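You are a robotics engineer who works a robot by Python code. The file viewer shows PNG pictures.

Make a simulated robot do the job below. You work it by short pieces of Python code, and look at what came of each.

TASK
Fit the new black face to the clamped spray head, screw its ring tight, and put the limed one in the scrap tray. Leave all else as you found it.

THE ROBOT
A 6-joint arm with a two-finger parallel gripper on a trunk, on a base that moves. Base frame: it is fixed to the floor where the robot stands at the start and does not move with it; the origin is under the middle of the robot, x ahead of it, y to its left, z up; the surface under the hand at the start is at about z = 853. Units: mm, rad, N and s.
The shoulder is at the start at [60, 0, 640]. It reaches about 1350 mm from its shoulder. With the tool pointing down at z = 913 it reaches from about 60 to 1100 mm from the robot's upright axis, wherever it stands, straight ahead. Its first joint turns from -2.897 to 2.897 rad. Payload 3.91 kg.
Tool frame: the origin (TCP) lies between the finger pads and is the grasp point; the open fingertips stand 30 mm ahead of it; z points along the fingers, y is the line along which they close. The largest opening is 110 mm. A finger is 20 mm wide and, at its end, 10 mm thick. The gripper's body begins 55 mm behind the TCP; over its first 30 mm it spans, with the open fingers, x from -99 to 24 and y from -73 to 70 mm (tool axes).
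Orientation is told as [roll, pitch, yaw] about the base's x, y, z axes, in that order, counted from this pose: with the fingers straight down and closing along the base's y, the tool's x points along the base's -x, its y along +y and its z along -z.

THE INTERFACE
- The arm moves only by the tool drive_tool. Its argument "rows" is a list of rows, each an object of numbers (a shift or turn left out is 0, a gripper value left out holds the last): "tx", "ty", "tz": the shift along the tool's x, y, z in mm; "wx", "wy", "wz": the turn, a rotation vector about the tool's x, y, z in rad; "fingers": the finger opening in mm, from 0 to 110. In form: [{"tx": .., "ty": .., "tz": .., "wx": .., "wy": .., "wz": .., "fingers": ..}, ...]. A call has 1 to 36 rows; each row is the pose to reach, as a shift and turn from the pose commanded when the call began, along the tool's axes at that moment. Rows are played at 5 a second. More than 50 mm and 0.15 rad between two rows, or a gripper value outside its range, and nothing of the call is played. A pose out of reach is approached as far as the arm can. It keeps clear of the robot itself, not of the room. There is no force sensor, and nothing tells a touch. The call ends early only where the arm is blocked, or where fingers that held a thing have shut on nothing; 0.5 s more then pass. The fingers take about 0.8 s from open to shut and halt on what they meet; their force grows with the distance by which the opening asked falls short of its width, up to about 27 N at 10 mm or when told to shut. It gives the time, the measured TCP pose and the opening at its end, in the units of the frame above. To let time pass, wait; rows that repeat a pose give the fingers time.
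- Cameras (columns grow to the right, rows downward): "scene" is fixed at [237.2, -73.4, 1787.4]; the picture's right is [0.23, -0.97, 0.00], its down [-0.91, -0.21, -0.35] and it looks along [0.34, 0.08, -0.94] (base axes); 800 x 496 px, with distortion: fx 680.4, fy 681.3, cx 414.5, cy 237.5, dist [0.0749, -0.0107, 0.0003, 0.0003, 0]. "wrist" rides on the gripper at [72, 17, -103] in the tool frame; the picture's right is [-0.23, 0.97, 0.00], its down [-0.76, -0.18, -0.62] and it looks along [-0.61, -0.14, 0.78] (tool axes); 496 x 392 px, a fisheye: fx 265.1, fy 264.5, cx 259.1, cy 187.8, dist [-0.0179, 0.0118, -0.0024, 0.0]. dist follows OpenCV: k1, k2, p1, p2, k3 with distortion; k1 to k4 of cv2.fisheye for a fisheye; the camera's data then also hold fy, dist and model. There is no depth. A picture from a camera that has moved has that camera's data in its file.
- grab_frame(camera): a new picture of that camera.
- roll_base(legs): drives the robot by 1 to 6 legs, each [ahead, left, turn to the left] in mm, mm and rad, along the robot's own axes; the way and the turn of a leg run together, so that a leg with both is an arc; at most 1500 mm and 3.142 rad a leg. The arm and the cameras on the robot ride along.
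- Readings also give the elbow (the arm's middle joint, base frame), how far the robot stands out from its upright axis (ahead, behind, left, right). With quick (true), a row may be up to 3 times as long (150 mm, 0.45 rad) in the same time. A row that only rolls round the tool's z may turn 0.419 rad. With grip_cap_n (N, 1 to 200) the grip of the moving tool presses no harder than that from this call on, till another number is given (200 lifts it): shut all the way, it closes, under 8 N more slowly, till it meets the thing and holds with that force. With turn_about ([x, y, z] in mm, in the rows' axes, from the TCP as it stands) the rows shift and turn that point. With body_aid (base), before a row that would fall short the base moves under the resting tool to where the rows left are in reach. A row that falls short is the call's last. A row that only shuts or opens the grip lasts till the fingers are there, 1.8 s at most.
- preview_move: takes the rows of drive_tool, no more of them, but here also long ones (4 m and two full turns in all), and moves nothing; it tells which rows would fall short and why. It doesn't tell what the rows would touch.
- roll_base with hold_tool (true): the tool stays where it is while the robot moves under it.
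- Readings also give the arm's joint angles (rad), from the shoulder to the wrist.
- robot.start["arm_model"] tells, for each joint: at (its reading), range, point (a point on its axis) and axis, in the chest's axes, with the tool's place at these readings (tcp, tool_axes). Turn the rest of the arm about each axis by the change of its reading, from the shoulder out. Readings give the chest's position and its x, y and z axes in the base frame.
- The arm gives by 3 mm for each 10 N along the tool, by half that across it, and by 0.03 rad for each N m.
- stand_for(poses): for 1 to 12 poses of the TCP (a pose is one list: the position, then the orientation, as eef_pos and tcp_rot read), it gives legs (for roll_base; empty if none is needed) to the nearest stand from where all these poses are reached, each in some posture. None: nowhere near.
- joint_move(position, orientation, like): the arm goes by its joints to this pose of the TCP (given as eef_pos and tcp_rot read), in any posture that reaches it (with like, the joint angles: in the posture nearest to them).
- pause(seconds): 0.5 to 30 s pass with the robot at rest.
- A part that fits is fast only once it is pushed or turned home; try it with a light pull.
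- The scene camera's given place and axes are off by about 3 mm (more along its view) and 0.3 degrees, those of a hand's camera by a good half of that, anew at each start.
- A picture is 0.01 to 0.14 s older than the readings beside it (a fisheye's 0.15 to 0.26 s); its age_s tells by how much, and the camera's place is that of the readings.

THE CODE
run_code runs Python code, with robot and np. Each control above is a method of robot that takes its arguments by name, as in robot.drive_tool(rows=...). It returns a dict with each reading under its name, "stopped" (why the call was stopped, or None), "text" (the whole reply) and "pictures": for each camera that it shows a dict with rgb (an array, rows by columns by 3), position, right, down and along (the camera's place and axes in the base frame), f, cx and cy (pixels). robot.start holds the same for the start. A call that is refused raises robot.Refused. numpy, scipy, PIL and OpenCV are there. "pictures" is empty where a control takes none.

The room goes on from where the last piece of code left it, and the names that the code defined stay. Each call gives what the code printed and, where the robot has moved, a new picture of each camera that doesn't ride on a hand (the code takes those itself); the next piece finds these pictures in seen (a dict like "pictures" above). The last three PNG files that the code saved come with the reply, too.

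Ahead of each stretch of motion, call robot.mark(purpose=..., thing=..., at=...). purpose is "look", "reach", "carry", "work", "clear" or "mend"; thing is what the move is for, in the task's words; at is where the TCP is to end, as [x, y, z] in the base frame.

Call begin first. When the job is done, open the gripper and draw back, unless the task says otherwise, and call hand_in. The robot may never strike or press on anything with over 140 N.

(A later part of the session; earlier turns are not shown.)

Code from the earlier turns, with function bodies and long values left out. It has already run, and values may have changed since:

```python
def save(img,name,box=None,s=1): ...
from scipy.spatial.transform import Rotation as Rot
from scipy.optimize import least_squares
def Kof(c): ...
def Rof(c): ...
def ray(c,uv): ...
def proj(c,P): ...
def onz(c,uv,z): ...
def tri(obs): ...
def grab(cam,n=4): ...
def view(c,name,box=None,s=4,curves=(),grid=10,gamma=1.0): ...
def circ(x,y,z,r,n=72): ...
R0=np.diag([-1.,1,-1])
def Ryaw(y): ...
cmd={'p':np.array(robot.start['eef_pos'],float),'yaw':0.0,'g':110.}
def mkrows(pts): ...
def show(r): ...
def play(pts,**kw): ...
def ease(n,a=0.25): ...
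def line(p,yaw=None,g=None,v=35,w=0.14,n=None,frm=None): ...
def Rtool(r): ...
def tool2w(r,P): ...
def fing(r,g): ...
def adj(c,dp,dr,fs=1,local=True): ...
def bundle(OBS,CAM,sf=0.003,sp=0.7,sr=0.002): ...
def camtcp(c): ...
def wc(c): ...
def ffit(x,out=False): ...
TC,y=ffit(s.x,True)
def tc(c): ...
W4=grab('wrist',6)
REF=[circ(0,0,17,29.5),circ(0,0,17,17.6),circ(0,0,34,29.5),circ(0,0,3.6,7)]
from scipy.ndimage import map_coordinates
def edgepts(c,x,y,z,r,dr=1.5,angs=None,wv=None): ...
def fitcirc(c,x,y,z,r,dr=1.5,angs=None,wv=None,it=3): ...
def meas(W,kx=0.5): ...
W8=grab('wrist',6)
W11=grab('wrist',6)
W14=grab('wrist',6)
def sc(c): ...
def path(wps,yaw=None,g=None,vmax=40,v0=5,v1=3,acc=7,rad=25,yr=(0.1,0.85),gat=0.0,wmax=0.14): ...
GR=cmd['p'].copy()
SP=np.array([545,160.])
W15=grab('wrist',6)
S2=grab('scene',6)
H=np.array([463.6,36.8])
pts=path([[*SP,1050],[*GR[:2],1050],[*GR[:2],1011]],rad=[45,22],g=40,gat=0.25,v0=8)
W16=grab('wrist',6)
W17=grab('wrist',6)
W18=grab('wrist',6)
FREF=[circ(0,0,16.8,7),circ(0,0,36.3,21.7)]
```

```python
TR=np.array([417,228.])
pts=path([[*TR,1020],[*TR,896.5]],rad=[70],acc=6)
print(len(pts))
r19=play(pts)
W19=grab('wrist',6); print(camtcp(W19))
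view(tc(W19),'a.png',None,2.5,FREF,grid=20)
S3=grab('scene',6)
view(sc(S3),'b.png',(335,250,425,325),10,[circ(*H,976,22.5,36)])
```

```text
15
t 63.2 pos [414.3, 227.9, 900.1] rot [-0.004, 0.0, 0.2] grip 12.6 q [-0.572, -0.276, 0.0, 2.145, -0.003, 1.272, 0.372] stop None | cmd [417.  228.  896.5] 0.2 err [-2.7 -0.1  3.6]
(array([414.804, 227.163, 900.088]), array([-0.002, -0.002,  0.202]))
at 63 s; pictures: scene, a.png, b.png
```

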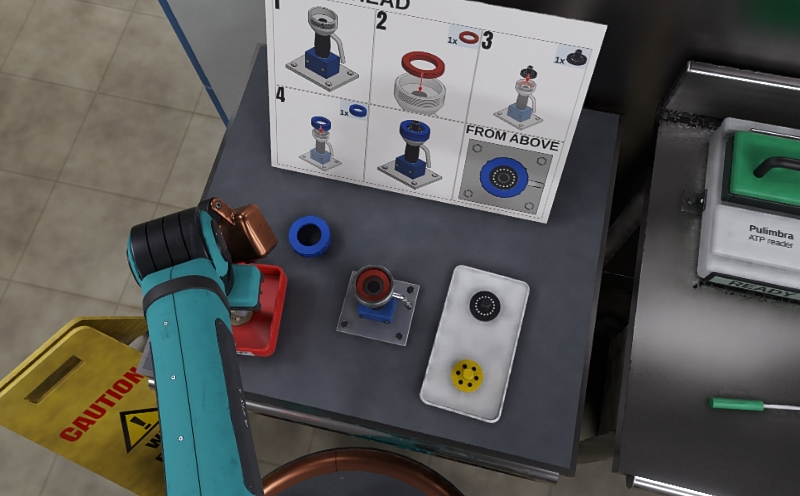

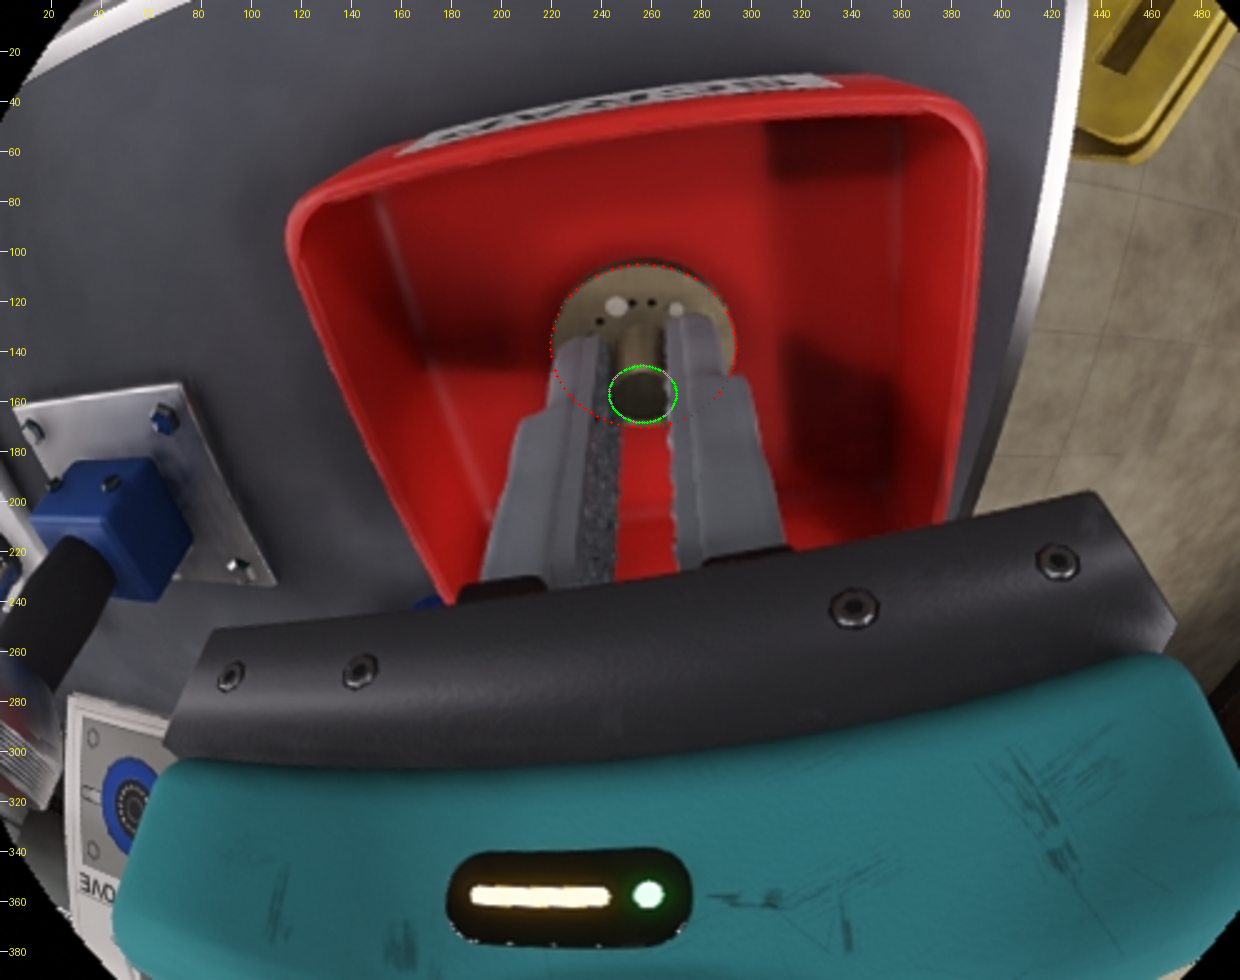

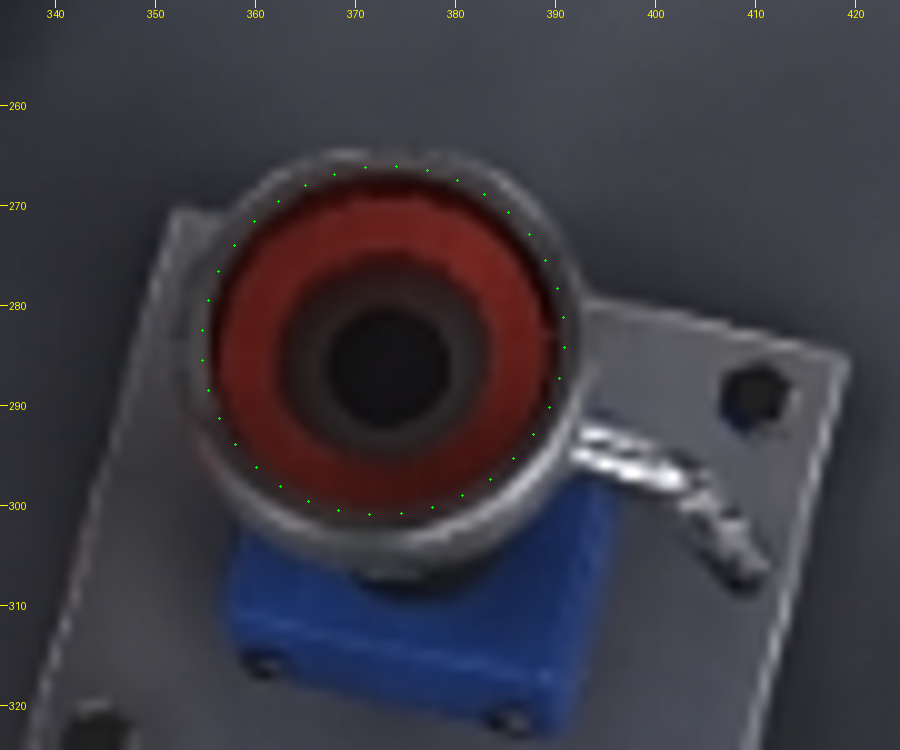

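```python
robot.mark(purpose='clear',thing='limed face',at=[415,227,900])
play([([*TR,898.5],0.2,40)])
B=np.array([500.0,-106.2])
robot.mark(purpose='reach',thing='new black face',at=[498.3,-107.5,901])
pts=path([[*TR,1045],[*B,1045],[*B,924]],rad=[70,60],v0=8,acc=8,vmax=45)
print(len(pts))
r20=play(pts)
W20=grab('wrist',6); print(camtcp(W20))
view(tc(W20),'a.png',(180,60,340,190),7,[circ(0,0,40.4,7),circ(0,0,59.9,21.7)],gamma=.6)
```

```text
t 64.0 pos [414.5, 227.8, 897.8] rot [-0.004, 0.002, 0.2] grip 39.8 q [-0.572, -0.276, 0.0, 2.147, -0.002, 1.271, 0.372] stop None | cmd [417.  228.  898.5] 0.2 err [-2.5 -0.2 -0.7]
19
t 68.2 pos [497.8, -108.3, 924.2] rot [-0.002, 0.002, 0.2] grip 39.8 q [0.243, -0.234, 0.0, 2.065, -0.002, 1.309, -0.443] stop None | cmd [ 500.  -106.2  924. ] 0.2 err [-2.2 -2.1  0.2]
(array([ 497.292, -108.946,  924.435]), array([-0.002, -0.   ,  0.202]))
at 68 s; pictures: scene, a.png
```

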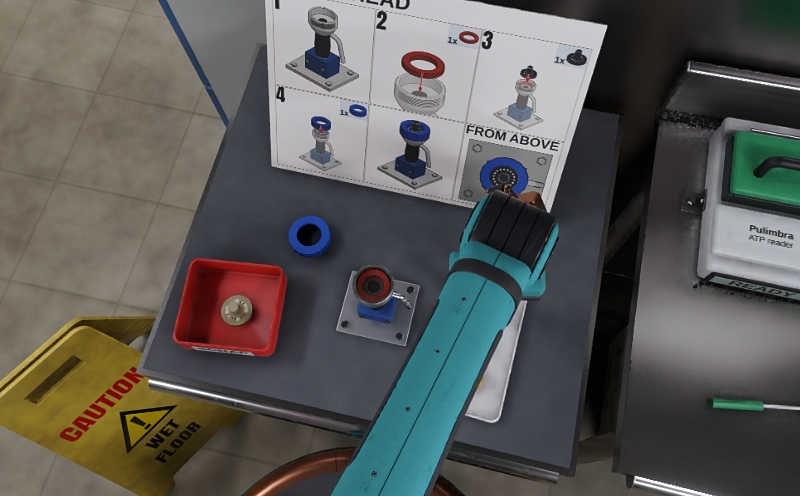

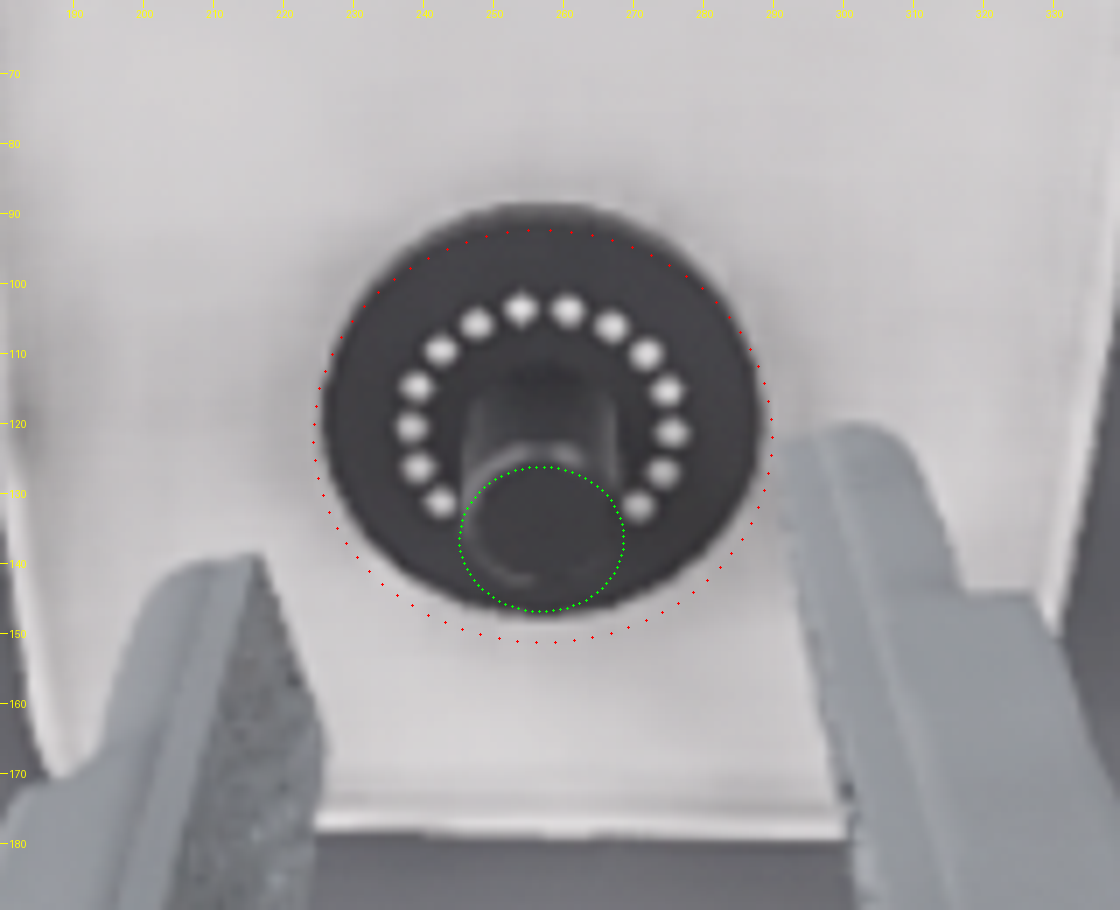

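```python
S4=grab('scene',6)
print('old scene',fitcirc(sc(S4),414.5,227.5,863.5,21.5,3,wv=[0,1,0]))
print('old scene head',fitcirc(sc(S2),*H,976,21.5,2,wv=[-1,-1,0]))
print('black scene',fitcirc(sc(S3),498.5,-107.6,864,21.5,3,wv=[1,1,1]))
print('old W16',fitcirc(tc(W16),0.5,0,36.3,21.7,1.5,angs=np.r_[-170:60:3],wv=[-1,-1,0]))
print('black W20',fitcirc(tc(W20),1.5,0,59.9,21,1.5,angs=np.r_[95:285:3],wv=[1,1,1]))
print('ring scene',fitcirc(sc(S4),542.5,158.6,869,29.5,3,wv=[1,0,-1]),fitcirc(sc(S4),542.5,158.6,869,17.5,3,wv=[-1,0,1]))
from scipy import ndimage as ni
def dots(c,x,y,z,r=13,dr=3):
    g=c['rgb'].astype(float).mean(2); uv=proj(c,circ(x,y,z,r+dr)); a=np.floor(uv.min(0)).astype(int); b=np.ceil(uv.max(0)).astype(int)
    U,V=np.meshgrid(np.arange(a[0],b[0]),np.arange(a[1],b[1])); P=onz(c,np.c_[U.ravel(),V.ravel()],z); R=np.hypot(P[:,0]-x,P[:,1]-y).reshape(U.shape)
    v=g[V,U]; m=abs(R-r)<dr; lo,hi=np.percentile(v[m],[30,99]); w=np.maximum(v-(lo+.4*(hi-lo)),0)*m; w=w.ravel(); k=w>0
    s=least_squares(lambda q:np.sqrt(w[k])*(np.hypot(P[k,0]-q[0],P[k,1]-q[1])-q[2]),[x,y,r]); return s.x
print('dots W20',dots(tc(W20),1.5,0,59.9),'dots scene',dots(sc(S3),498.5,-107.6,864))
def wcam(W):
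    p,e=camtcp(W); Rt=Rot.from_euler('xyz',e).as_matrix()@R0; d=tc(W); d['position']=p+Rt@TC['position']; d['right'],d['down'],d['along']=(Rt@Rof(TC)).T; return d
for nm in ['W1','W2','W4','W8','W11','W14','W16','W18','W20']:
    print(nm,dots(wcam(globals()[nm]),497.5,-109,863,dr=4))
```

```text
old scene [412.243 227.131  19.749   0.79 ]
old scene head [463.712  36.95   21.59    0.118]
black scene [ 498.25  -107.915   21.633    0.206]
old W16 [ 0.79  -0.124 21.434  0.092]
black W20 [ 1.944  0.417 20.876  0.069]
ring scene [543.62  159.17   30.067   0.297] [543.836 159.233  17.032   0.159]
dots W20 [ 1.801  0.361 12.345] dots scene [ 498.906 -108.01    12.707]
W1 [ 497.698 -108.156   12.712]
W2 [ 499.158 -109.065   12.723]
W4 [ 500.971 -109.503   12.798]
W8 [ 500.721 -109.214   12.677]
W11 [ 500.608 -109.598   12.743]
W14 [ 500.805 -109.38    12.743]
W16 [ 497.664 -109.773   12.691]
W18 [ 498.558 -110.019   12.673]
W20 [ 496.162 -109.075   12.463]
at 68 s; pictures: none, as the robot has not moved
```

```python
pts=line([*B,896.5],v=10); pts+=[(pts[-1][0],0.2,0)]
r21=play(pts)
W21=grab('wrist',6); print(camtcp(W21))
view(tc(W21),'a.png',(180,60,340,190),6,FREF,gamma=.6)
print('black',fitcirc(tc(W21),0.5,0,41,21.5,1.5,angs=np.r_[-60:70:2],wv=[1,1,1]))
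print('old',fitcirc(tc(W19),0.5,0,41,21.5,1.5,angs=np.r_[-60:70:2],wv=[0,-1,0]),fitcirc(tc(W18),0.5,0,41,21.5,1.5,angs=np.r_[-60:70:2],wv=[0,-1,0]))
```

```text
t 69.8 pos [497.6, -107.6, 897.4] rot [-0.002, 0.002, 0.2] grip 12.8 q [0.241, -0.223, 0.0, 2.107, -0.002, 1.258, -0.442] stop None | cmd [ 500.  -106.2  896.5] 0.2 err [-2.4 -1.4  0.9]
(array([ 498.749, -108.228,  897.407]), array([-0.002,  0.   ,  0.201]))
black [ 0.283  0.016 21.053  0.096]
old [-2.677 -0.567 22.553  0.086] [ 0.475  0.177 21.453  0.078]
at 70 s; pictures: scene, a.png
```

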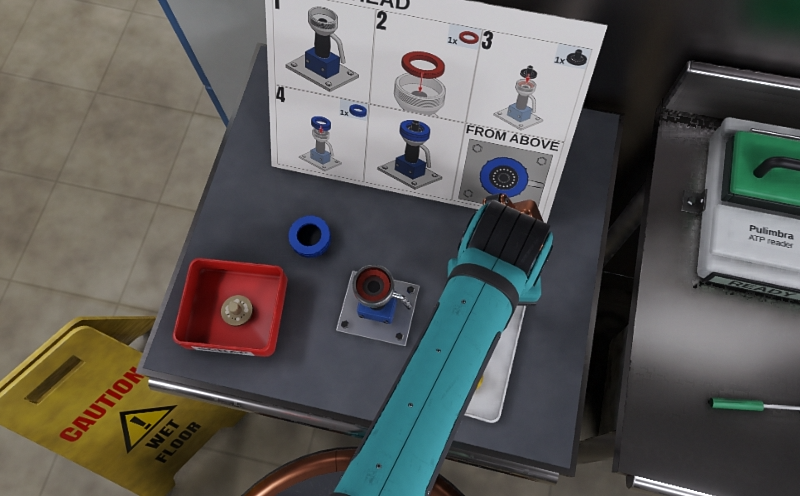

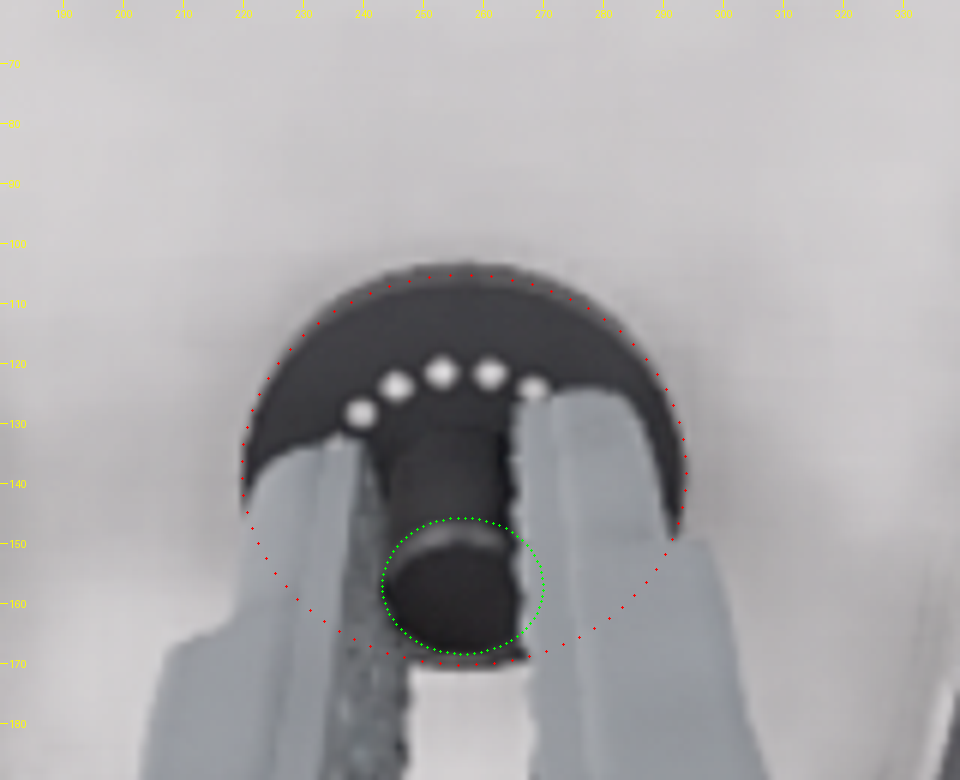

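```python
robot.mark(purpose='carry',thing='new black face (into the spray head)',at=[463.2,36.6,1011])
F=GR[:2]+[-0.4,-0.1]
pts=path([[*B,1052],[*F,1052],[*F,1023]],rad=[65,24],v0=6,acc=6)
r22=play(pts)
W22=grab('wrist',6); print(camtcp(W22))
def headref(dz): return [circ(0.3,0,36.3+dz,22.1),circ(0.3,0,36.3+dz,25.4)]
view(tc(W22),'a.png',(200,70,320,180),8,headref(12),gamma=.6)
view(tc(W17),'b.png',(200,70,320,180),8,headref(0),gamma=.6)
view(tc(W18),'c.png',(200,50,320,160),8,headref(39.3),gamma=.6)
```

```text
t 73.3 pos [463.4, 36.7, 1023.8] rot [-0.002, 0.002, 0.2] grip 12.8 q [-0.093, -0.326, 0.0, 1.957, -0.002, 1.511, -0.108] stop None | cmd [ 464.6   38.  1023. ] 0.2 err [-1.2 -1.3  0.8]
(array([ 463.689,   37.695, 1023.035]), array([-0.001, -0.   ,  0.201]))
at 73 s; pictures: scene, a.png, b.png, c.png
```

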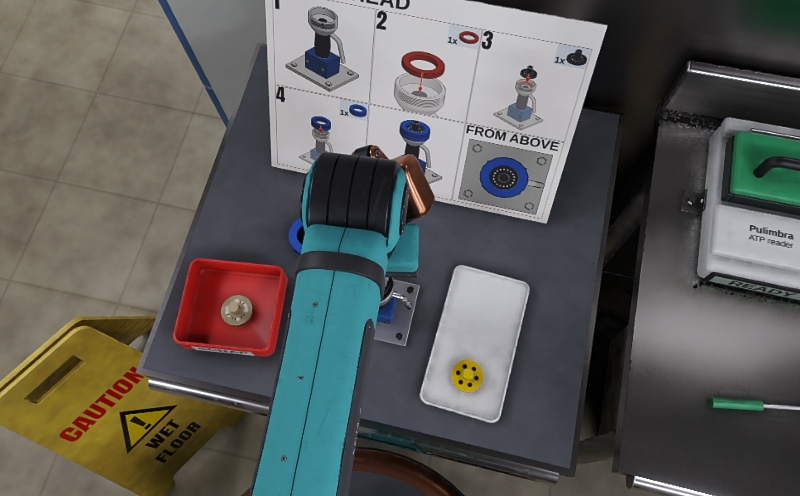

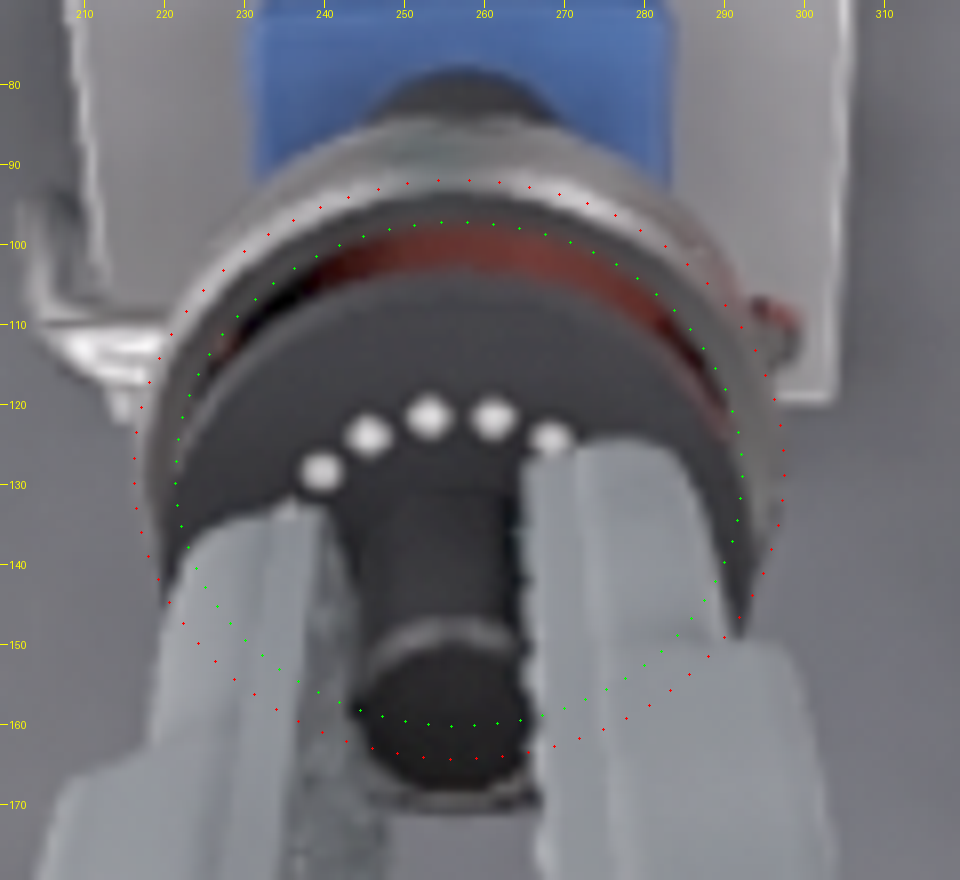

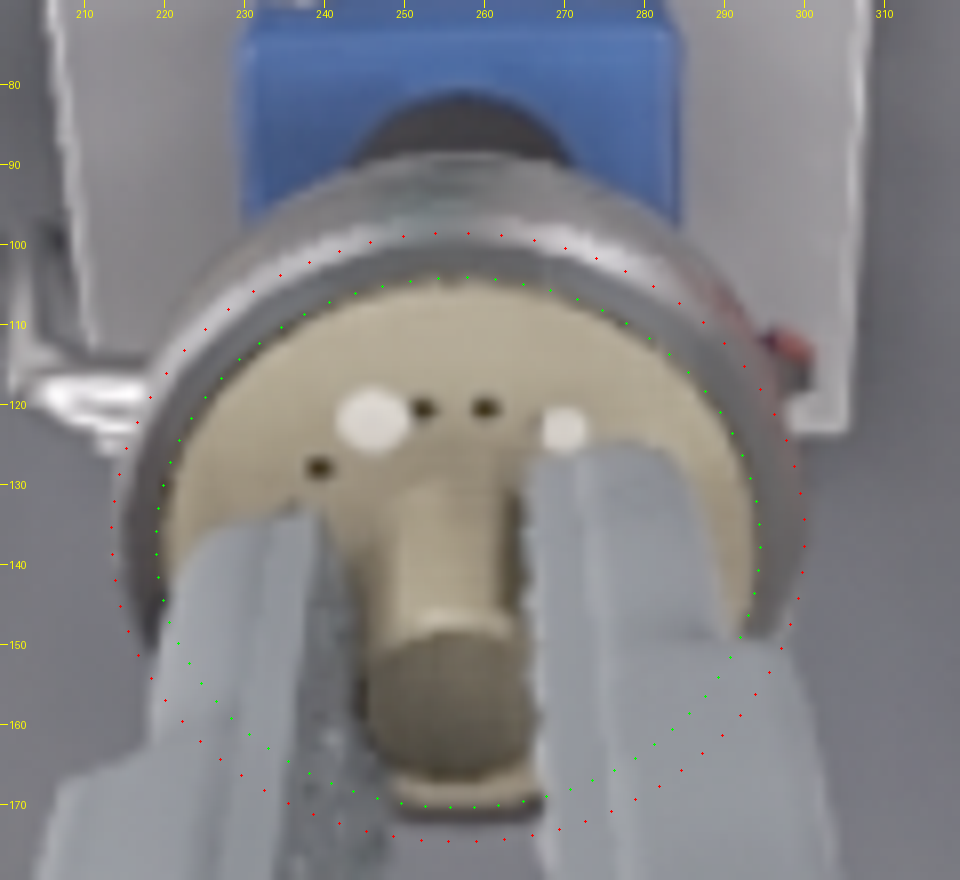

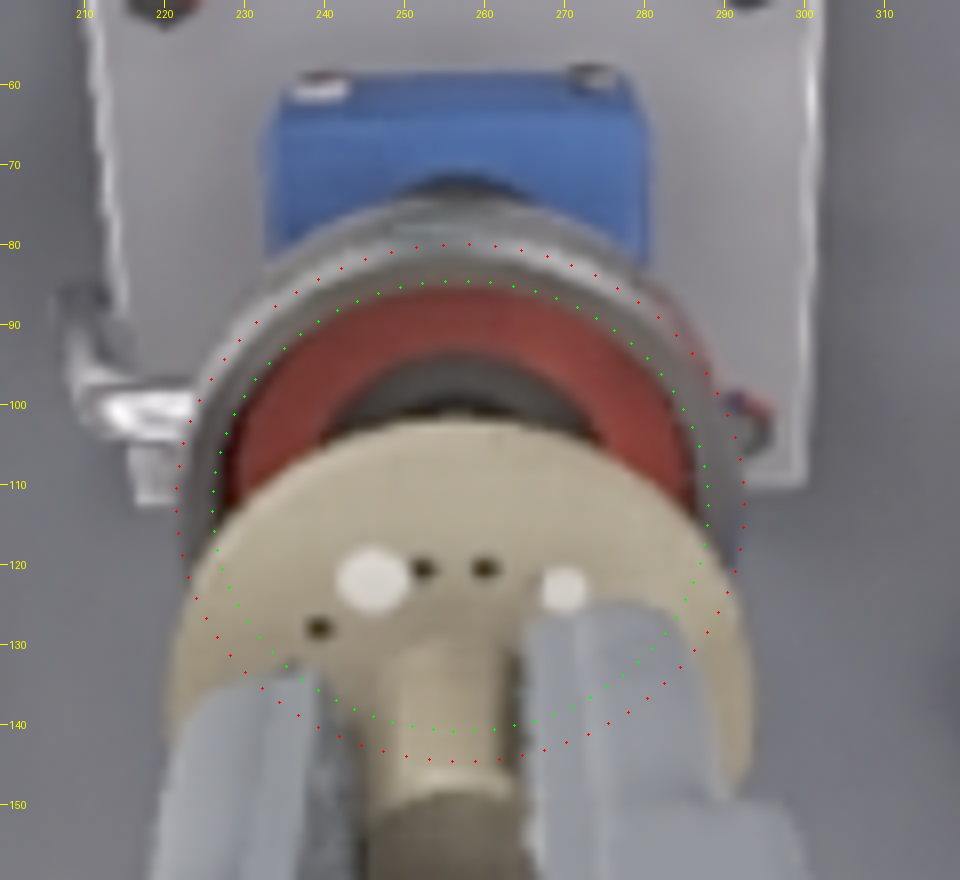

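```python
r23=play(line([*F,1008.5],n=7))
W23=grab('wrist',6); print(camtcp(W23))
view(tc(W23),'a.png',(200,70,320,180),8,headref(0),gamma=.6)
```

```text
t 75.0 pos [463.7, 37.0, 1010.5] rot [-0.002, 0.002, 0.2] grip 12.8 q [-0.093, -0.326, 0.0, 1.983, -0.002, 1.487, -0.108] stop None | cmd [ 464.6   38.  1008.5] 0.2 err [-0.9 -1.   2. ]
(array([ 463.037,   37.689, 1009.144]), array([-0.002, -0.001,  0.201]))
at 75 s; pictures: scene, a.png
```

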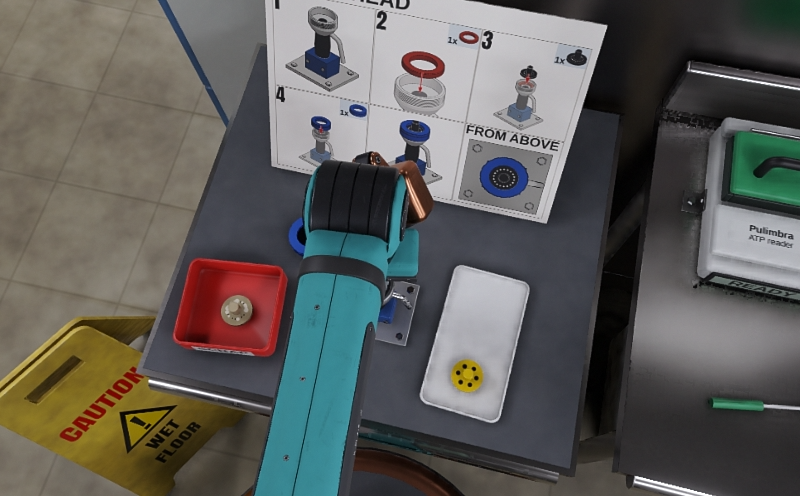

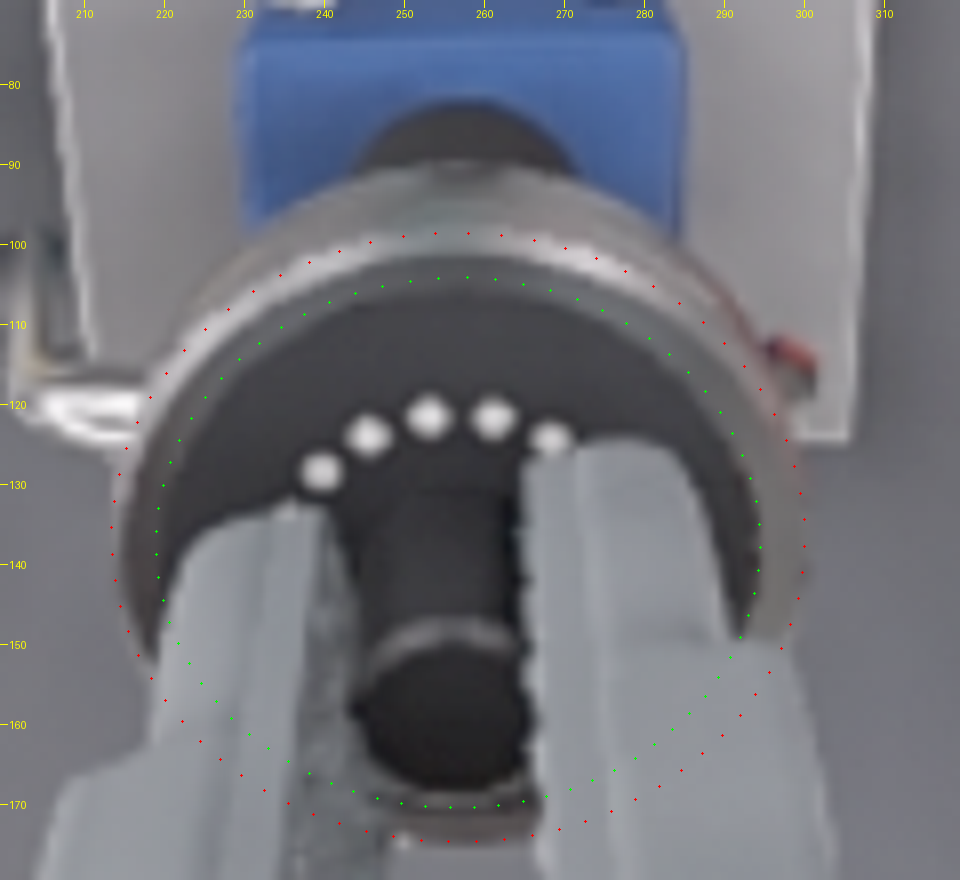

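```python
robot.mark(purpose='clear',thing='new black face',at=[463.3,36.8,1011])
play([([*F,1009.5],0.2,50)])
W24=grab('wrist',6)
view(tc(W24),'a.png',(200,70,320,190),8,FREF,gamma=.6)
robot.mark(purpose='reach',thing='ring',at=[543.3,158.8,886])
SP2=np.array([545.5,160.2])
pts=path([[*F,1050],[*SP2,1046],[*SP2,885.5]],rad=[22,45],g=76,v0=6,acc=6)
r25=play(pts)
W25=grab('wrist',6); print(camtcp(W25)); meas(W25)
view(tc(W25),'b.png',(140,50,380,230),5,REF[:3],gamma=.7)
S5=grab('scene',6)
view(sc(S5),'c.png',(335,250,425,325),10,[circ(*H,995.4,7),circ(*H,976,21.5,36)],gamma=.7)
print(dots(sc(S5),*H,976))
```

```text
t 75.6 pos [463.7, 36.6, 1011.0] rot [-0.002, 0.002, 0.2] grip 49.9 q [-0.091, -0.326, 0.0, 1.981, -0.002, 1.489, -0.108] stop None | cmd [ 464.6   38.  1009.5] 0.2 err [-0.9 -1.4  1.5]
t 79.5 pos [542.7, 159.7, 885.8] rot [-0.002, 0.003, 0.2] grip 75.8 q [-0.319, -0.117, 0.0, 2.032, -0.002, 1.229, 0.119] stop None | cmd [545.5 160.2 885.5] 0.2 err [-2.8 -0.5  0.3]
(array([544.09 , 158.768, 886.421]), array([-0.002,  0.003,  0.202]))
ring in [ 1.068 -0.849 17.144  0.27 ] knob [ 0.182 -0.499  6.7    0.28 ]
[463.14   36.739  12.699]
at 80 s; pictures: scene, a.png, b.png, c.png
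```

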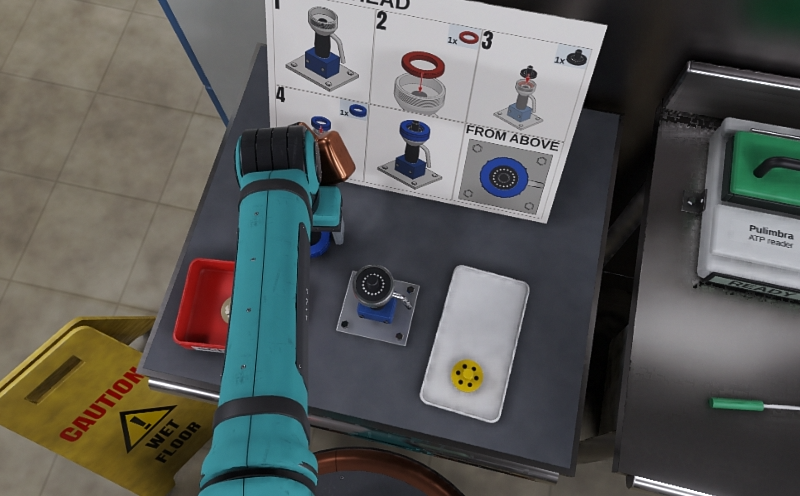

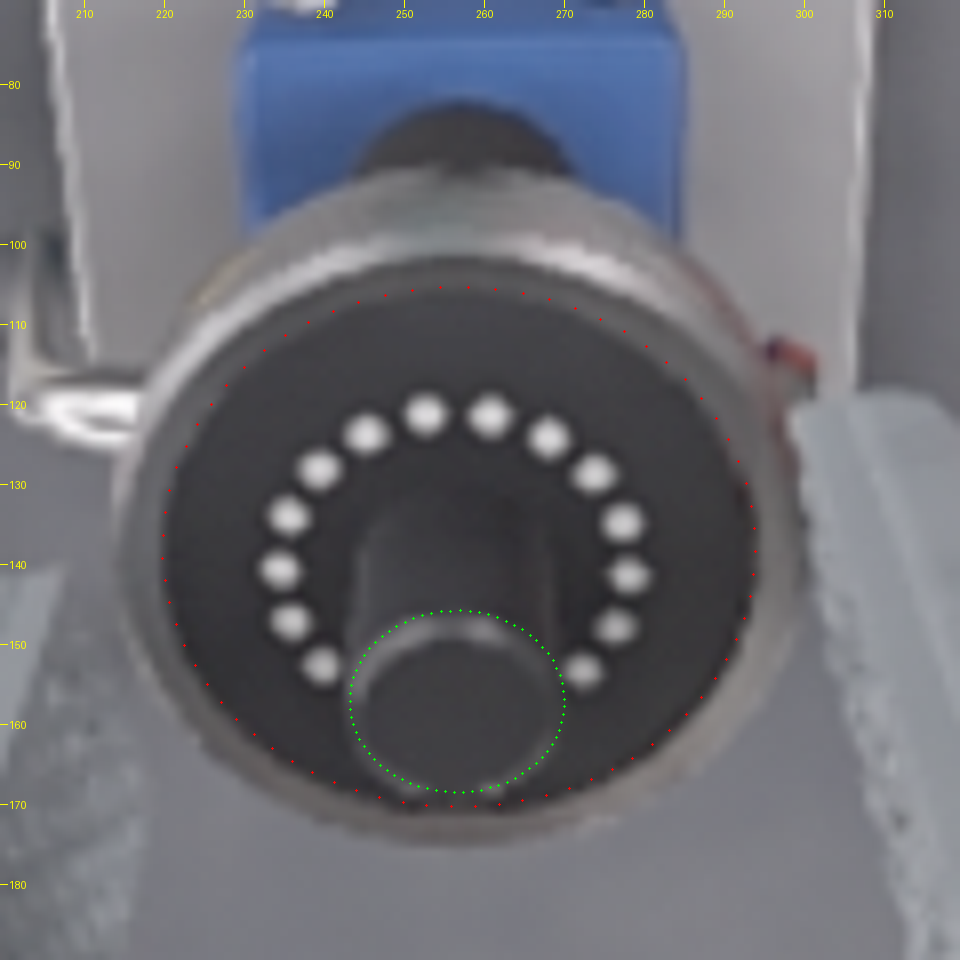

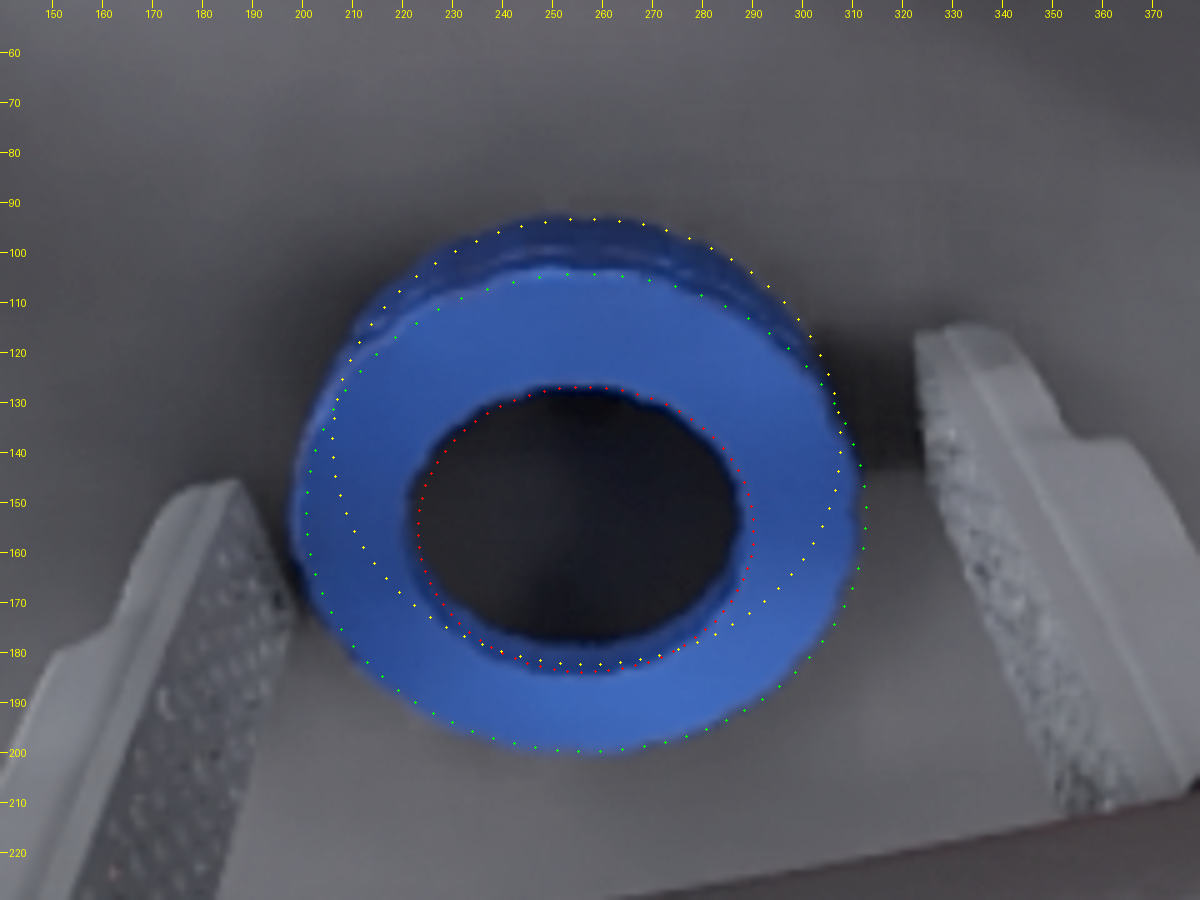

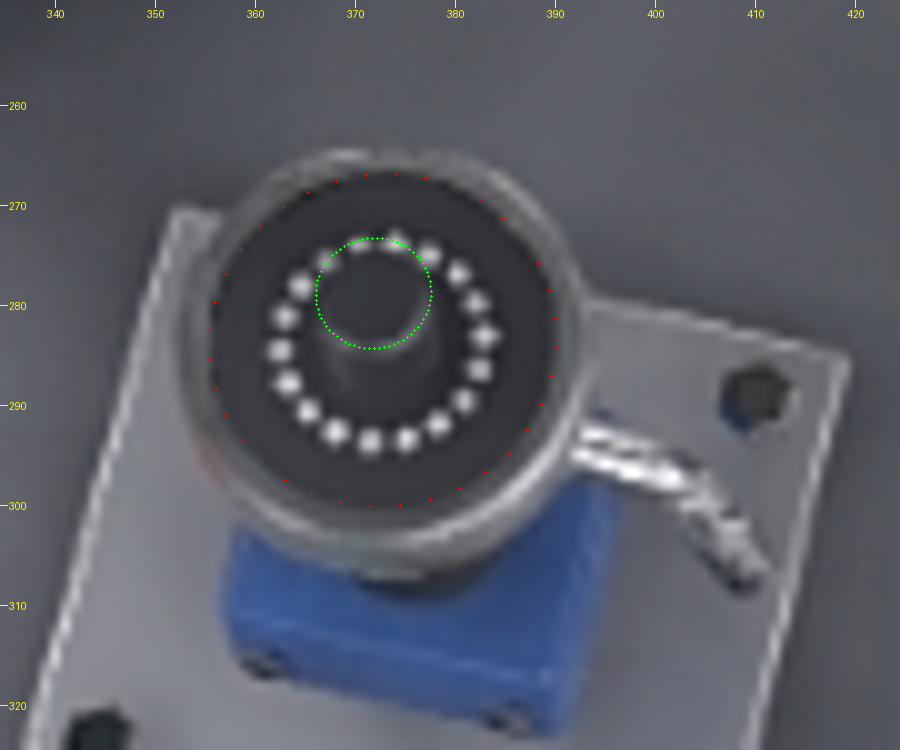

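```python
r26=play([(cmd['p'],0.2,0)])
W26=grab('wrist',6); meas(W26)
robot.mark(purpose='carry',thing='ring (onto the spray head)',at=[463.4,36.7,1002])
Q=np.array([465.0,37.9])
pts=path([[*SP2,1054],[*Q,1054],[*Q,1016]],rad=[35,20],v0=5,acc=6)
r27=play(pts)
W27=grab('wrist',6); print(camtcp(W27)); meas(W27)
dz=r27['eef_pos'][2]-1012.2
view(tc(W27),'a.png',(170,50,350,210),6,REF[:3]+[circ(0,0,16.8+dz,7),circ(0,0,36.3+dz,12.7,36)],gamma=.6)
```

```text
t 80.6 pos [542.6, 159.9, 885.7] rot [-0.004, 0.003, 0.2] grip 58.6 q [-0.319, -0.117, 0.0, 2.033, -0.003, 1.229, 0.12] stop None | cmd [545.5 160.2 885.5] 0.2 err [-2.9 -0.3  0.2]
ring in [ 0.958  0.136 17.11   0.275] knob [ 0.371 -0.533  6.555  0.521]
t 84.2 pos [464.1, 36.3, 1016.7] rot [-0.002, 0.003, 0.2] grip 58.5 q [-0.091, -0.323, 0.0, 1.967, -0.003, 1.499, -0.108] stop None | cmd [ 465.    37.9 1016. ] 0.2 err [-0.9 -1.6  0.7]
(array([ 464.349,   36.975, 1015.468]), array([-0.003,  0.003,  0.202]))
ring in [ 0.943  0.062 17.082  0.261] knob [1.636 0.508 6.084 0.322]
at 84 s; pictures: scene, a.png
```

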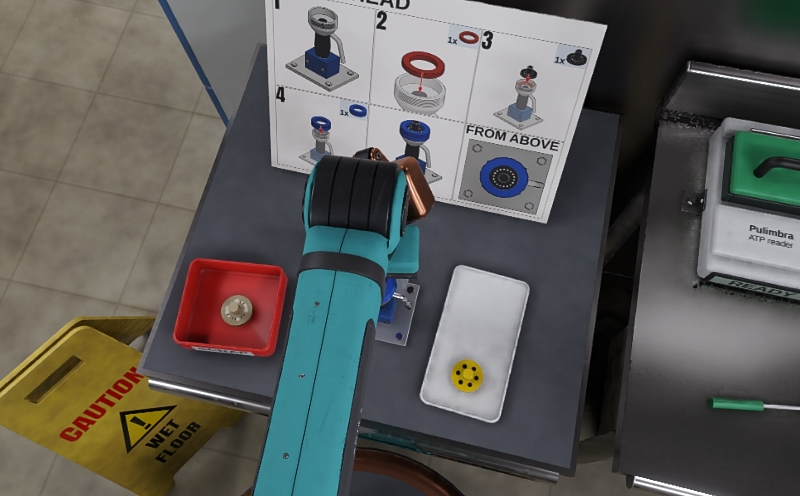

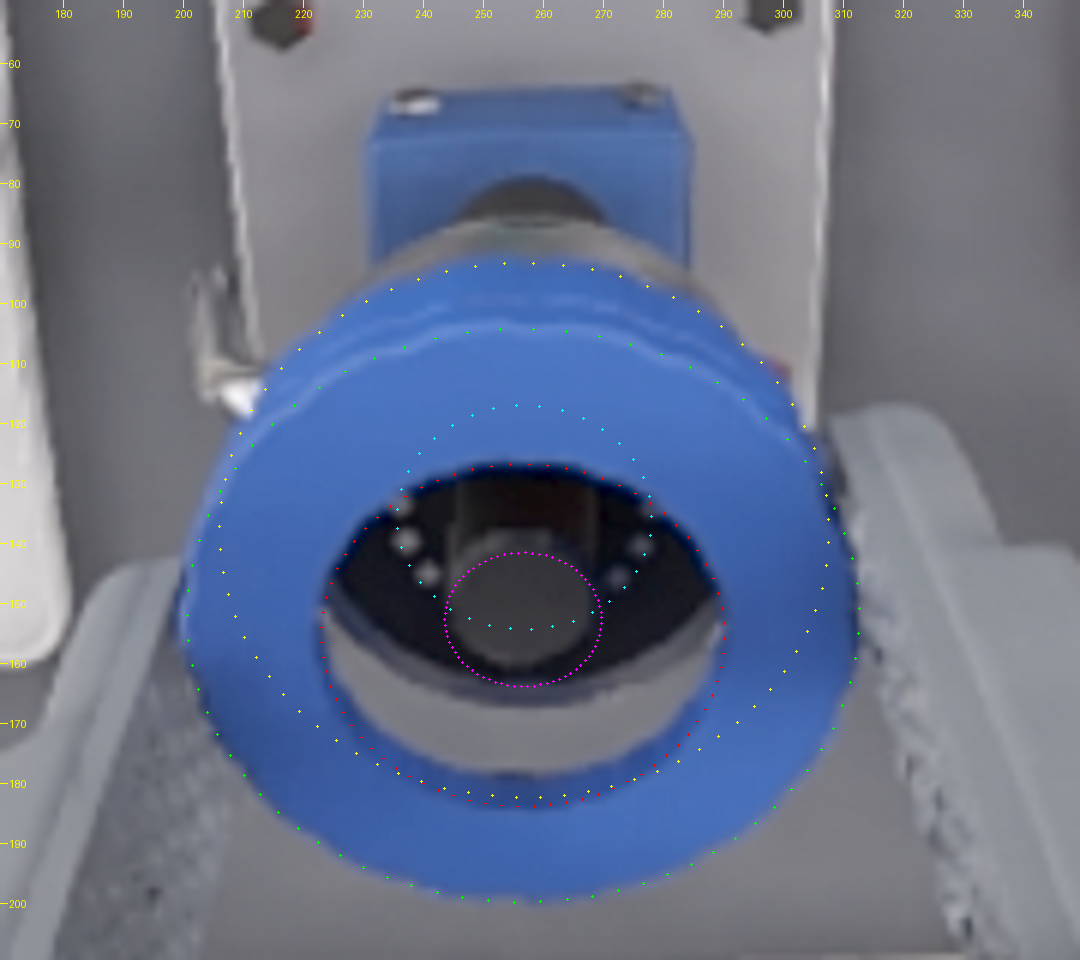

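```python
Q=np.array([464.0,37.8])
pts=[([*Q,z],0.2,None) for z in (1014.5,1012.5,1010,1007.5,1005,1002.5,1000.5,999)]
r28=play(pts)
W28=grab('wrist',6); print(camtcp(W28)); meas(W28)
def rv(W,r,name):
    dz=r['eef_pos'][2]-1012.2
    view(tc(W),name,(170,50,350,210),5,REF[:3]+[circ(0,0,16.8+dz,7),circ(0,0,36.3+dz,12.7,36)],gamma=.6)
rv(W28,r28,'a.png')
```

```text
t 86.1 pos [462.1, 36.1, 1004.2] rot [0.003, 0.002, 0.204] grip 58.5 q [-0.089, -0.326, 0.0, 1.993, 0.003, 1.477, -0.113] stop None | cmd [464.   37.8 999. ] 0.2 err [-1.9 -1.7  5.2]
(array([ 462.607,   36.127, 1003.265]), array([ 0.003, -0.   ,  0.202]))
ring in [ 2.192  0.03  17.503  0.122] knob [-2.44  -0.574  5.197  0.51 ]
at 86 s; pictures: scene, a.png
```

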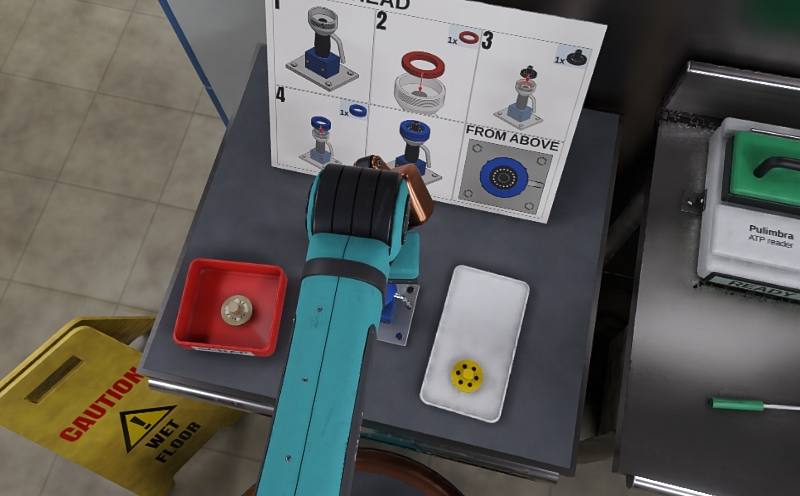

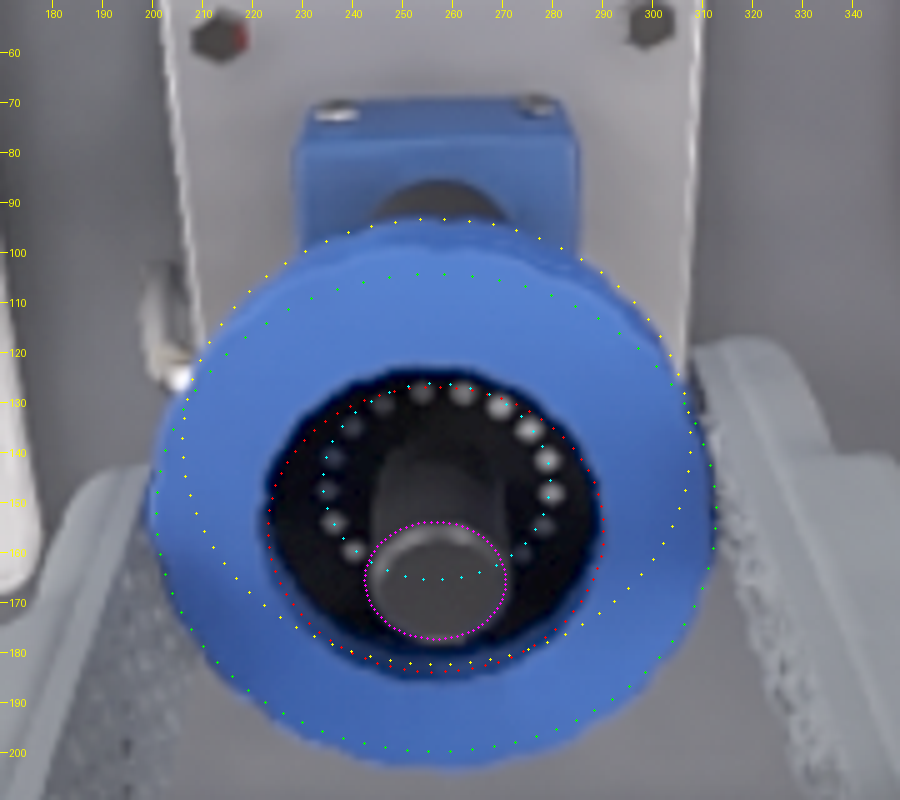

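```python
def pc(q,r,h,angs):
    a=np.radians(np.array(angs,float)); r=np.broadcast_to(r,a.shape)
    return np.array(q[:3])+np.c_[r*np.cos(a),r*np.sin(a),np.full(len(a),h)]@Rot.from_rotvec([q[3],q[4],0]).as_matrix().T
def ed3(c,q,r,h,angs,dr,wv):
    img=c['rgb'].astype(float); img=255*(img/255)**.8; out=[]; rs=np.linspace(r-dr,r+dr,41)
    for a in angs:
        uv=proj(c,pc(q,rs,h,np.full(41,a)))
        v=np.stack([map_coordinates(img[...,k],[uv[:,1],uv[:,0]],order=1) for k in range(3)],1)
        g=np.maximum(np.gradient(v,axis=0)@np.array(wv),0); w=np.maximum(g-.5*g.max(),0)+1e-9
        out.append((uv*w[:,None]).sum(0)/w.sum())
    return np.array(out)
def rad_on(c,q,h,uv):
    R=Rot.from_rotvec([q[3],q[4],0]).as_matrix(); o=(c['position']-q[:3])@R; d=ray(c,uv)@R
    P=o+d*((h-o[2])/d[:,2])[:,None]; return np.hypot(P[:,0],P[:,1])
RE=[(17.55,0,np.r_[-70:100:4],[0,0,1]),(17.55,0,np.r_[165:225:4],[0,0,1]),(29.75,0,np.r_[110:280:3],[-1,0,1]),(29.75,0,np.r_[-25:55:3],[-1,-1,-1])]
def ringfit(W,q,name=None):
    c=tc(W); q=np.array(q,float)
    for dr in(2,1.3,1.1,1.1):
        E=[ed3(c,q,r,h,a,dr,wv) for r,h,a,wv in RE]
        s=least_squares(lambda q:np.concatenate([rad_on(c,q,h,e)-r for (r,h,a,wv),e in zip(RE,E)]),q,loss='soft_l1',f_scale=.2); q=s.x
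    print('ring',q,'res',[round(float(np.median(rad_on(c,q,h,e)-r)),2) for (r,h,a,wv),e in zip(RE,E)])
    A=np.r_[0:360:5]
    if name: view(c,name,(180,70,340,215),6,[pc(q,29.75,0,A),pc(q,17.55,0,A),pc(q,29.75,16.7,A)],gamma=.7)
    return q
ringfit(W26,[0.3,0,17,0,0]);ringfit(W27,[0.3,0,17,0,0],'a.png');q28=ringfit(W28,[1.7,0,17,0,-.2],'b.png')
for W in(W4,W8,W11,W14): ringfit(W,[0.3,0,16,0,0])
print('dots24',dots(tc(W24),0,0,36.3),'dots21',dots(tc(W21),0,0,36.3), 'dots28',dots(tc(W28),0,0,29,dr=2))
print(fitcirc(tc(W24),0,0,36.3,24.8,1.2,angs=np.r_[-40:60:3],wv=[1,1,1]))
```

```text
ring [ 1.513  0.124 14.695 -0.003  0.025] res [-0.0, 0.52, -0.06, 0.04]
ring [ 2.012  0.209 13.591  0.008  0.041] res [-0.03, 0.45, -0.05, 0.04]
ring [ 1.978 -0.039 15.398 -0.01  -0.149] res [0.02, 0.37, -0.04, -0.01]
ring [ 2.921  0.577 11.341  0.023  0.049] res [0.01, -0.56, 0.09, -0.16]
ring [ 0.242  0.184 15.103  0.011  0.027] res [-0.02, 0.65, -0.05, 0.06]
ring [ 1.079  0.207 14.192 -0.004  0.024] res [0.01, 0.61, -0.05, 0.04]
ring [ 0.591  0.125 14.83  -0.002  0.023] res [-0.01, 0.75, -0.06, 0.1]
dots24 [-0.606 -0.426 12.803] dots21 [-0.856 -0.496 13.176] dots28 [ 0.977 -0.812 13.205]
[-0.834 -0.072 24.886  0.051]
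at 86 s; pictures: a.png, b.png
```

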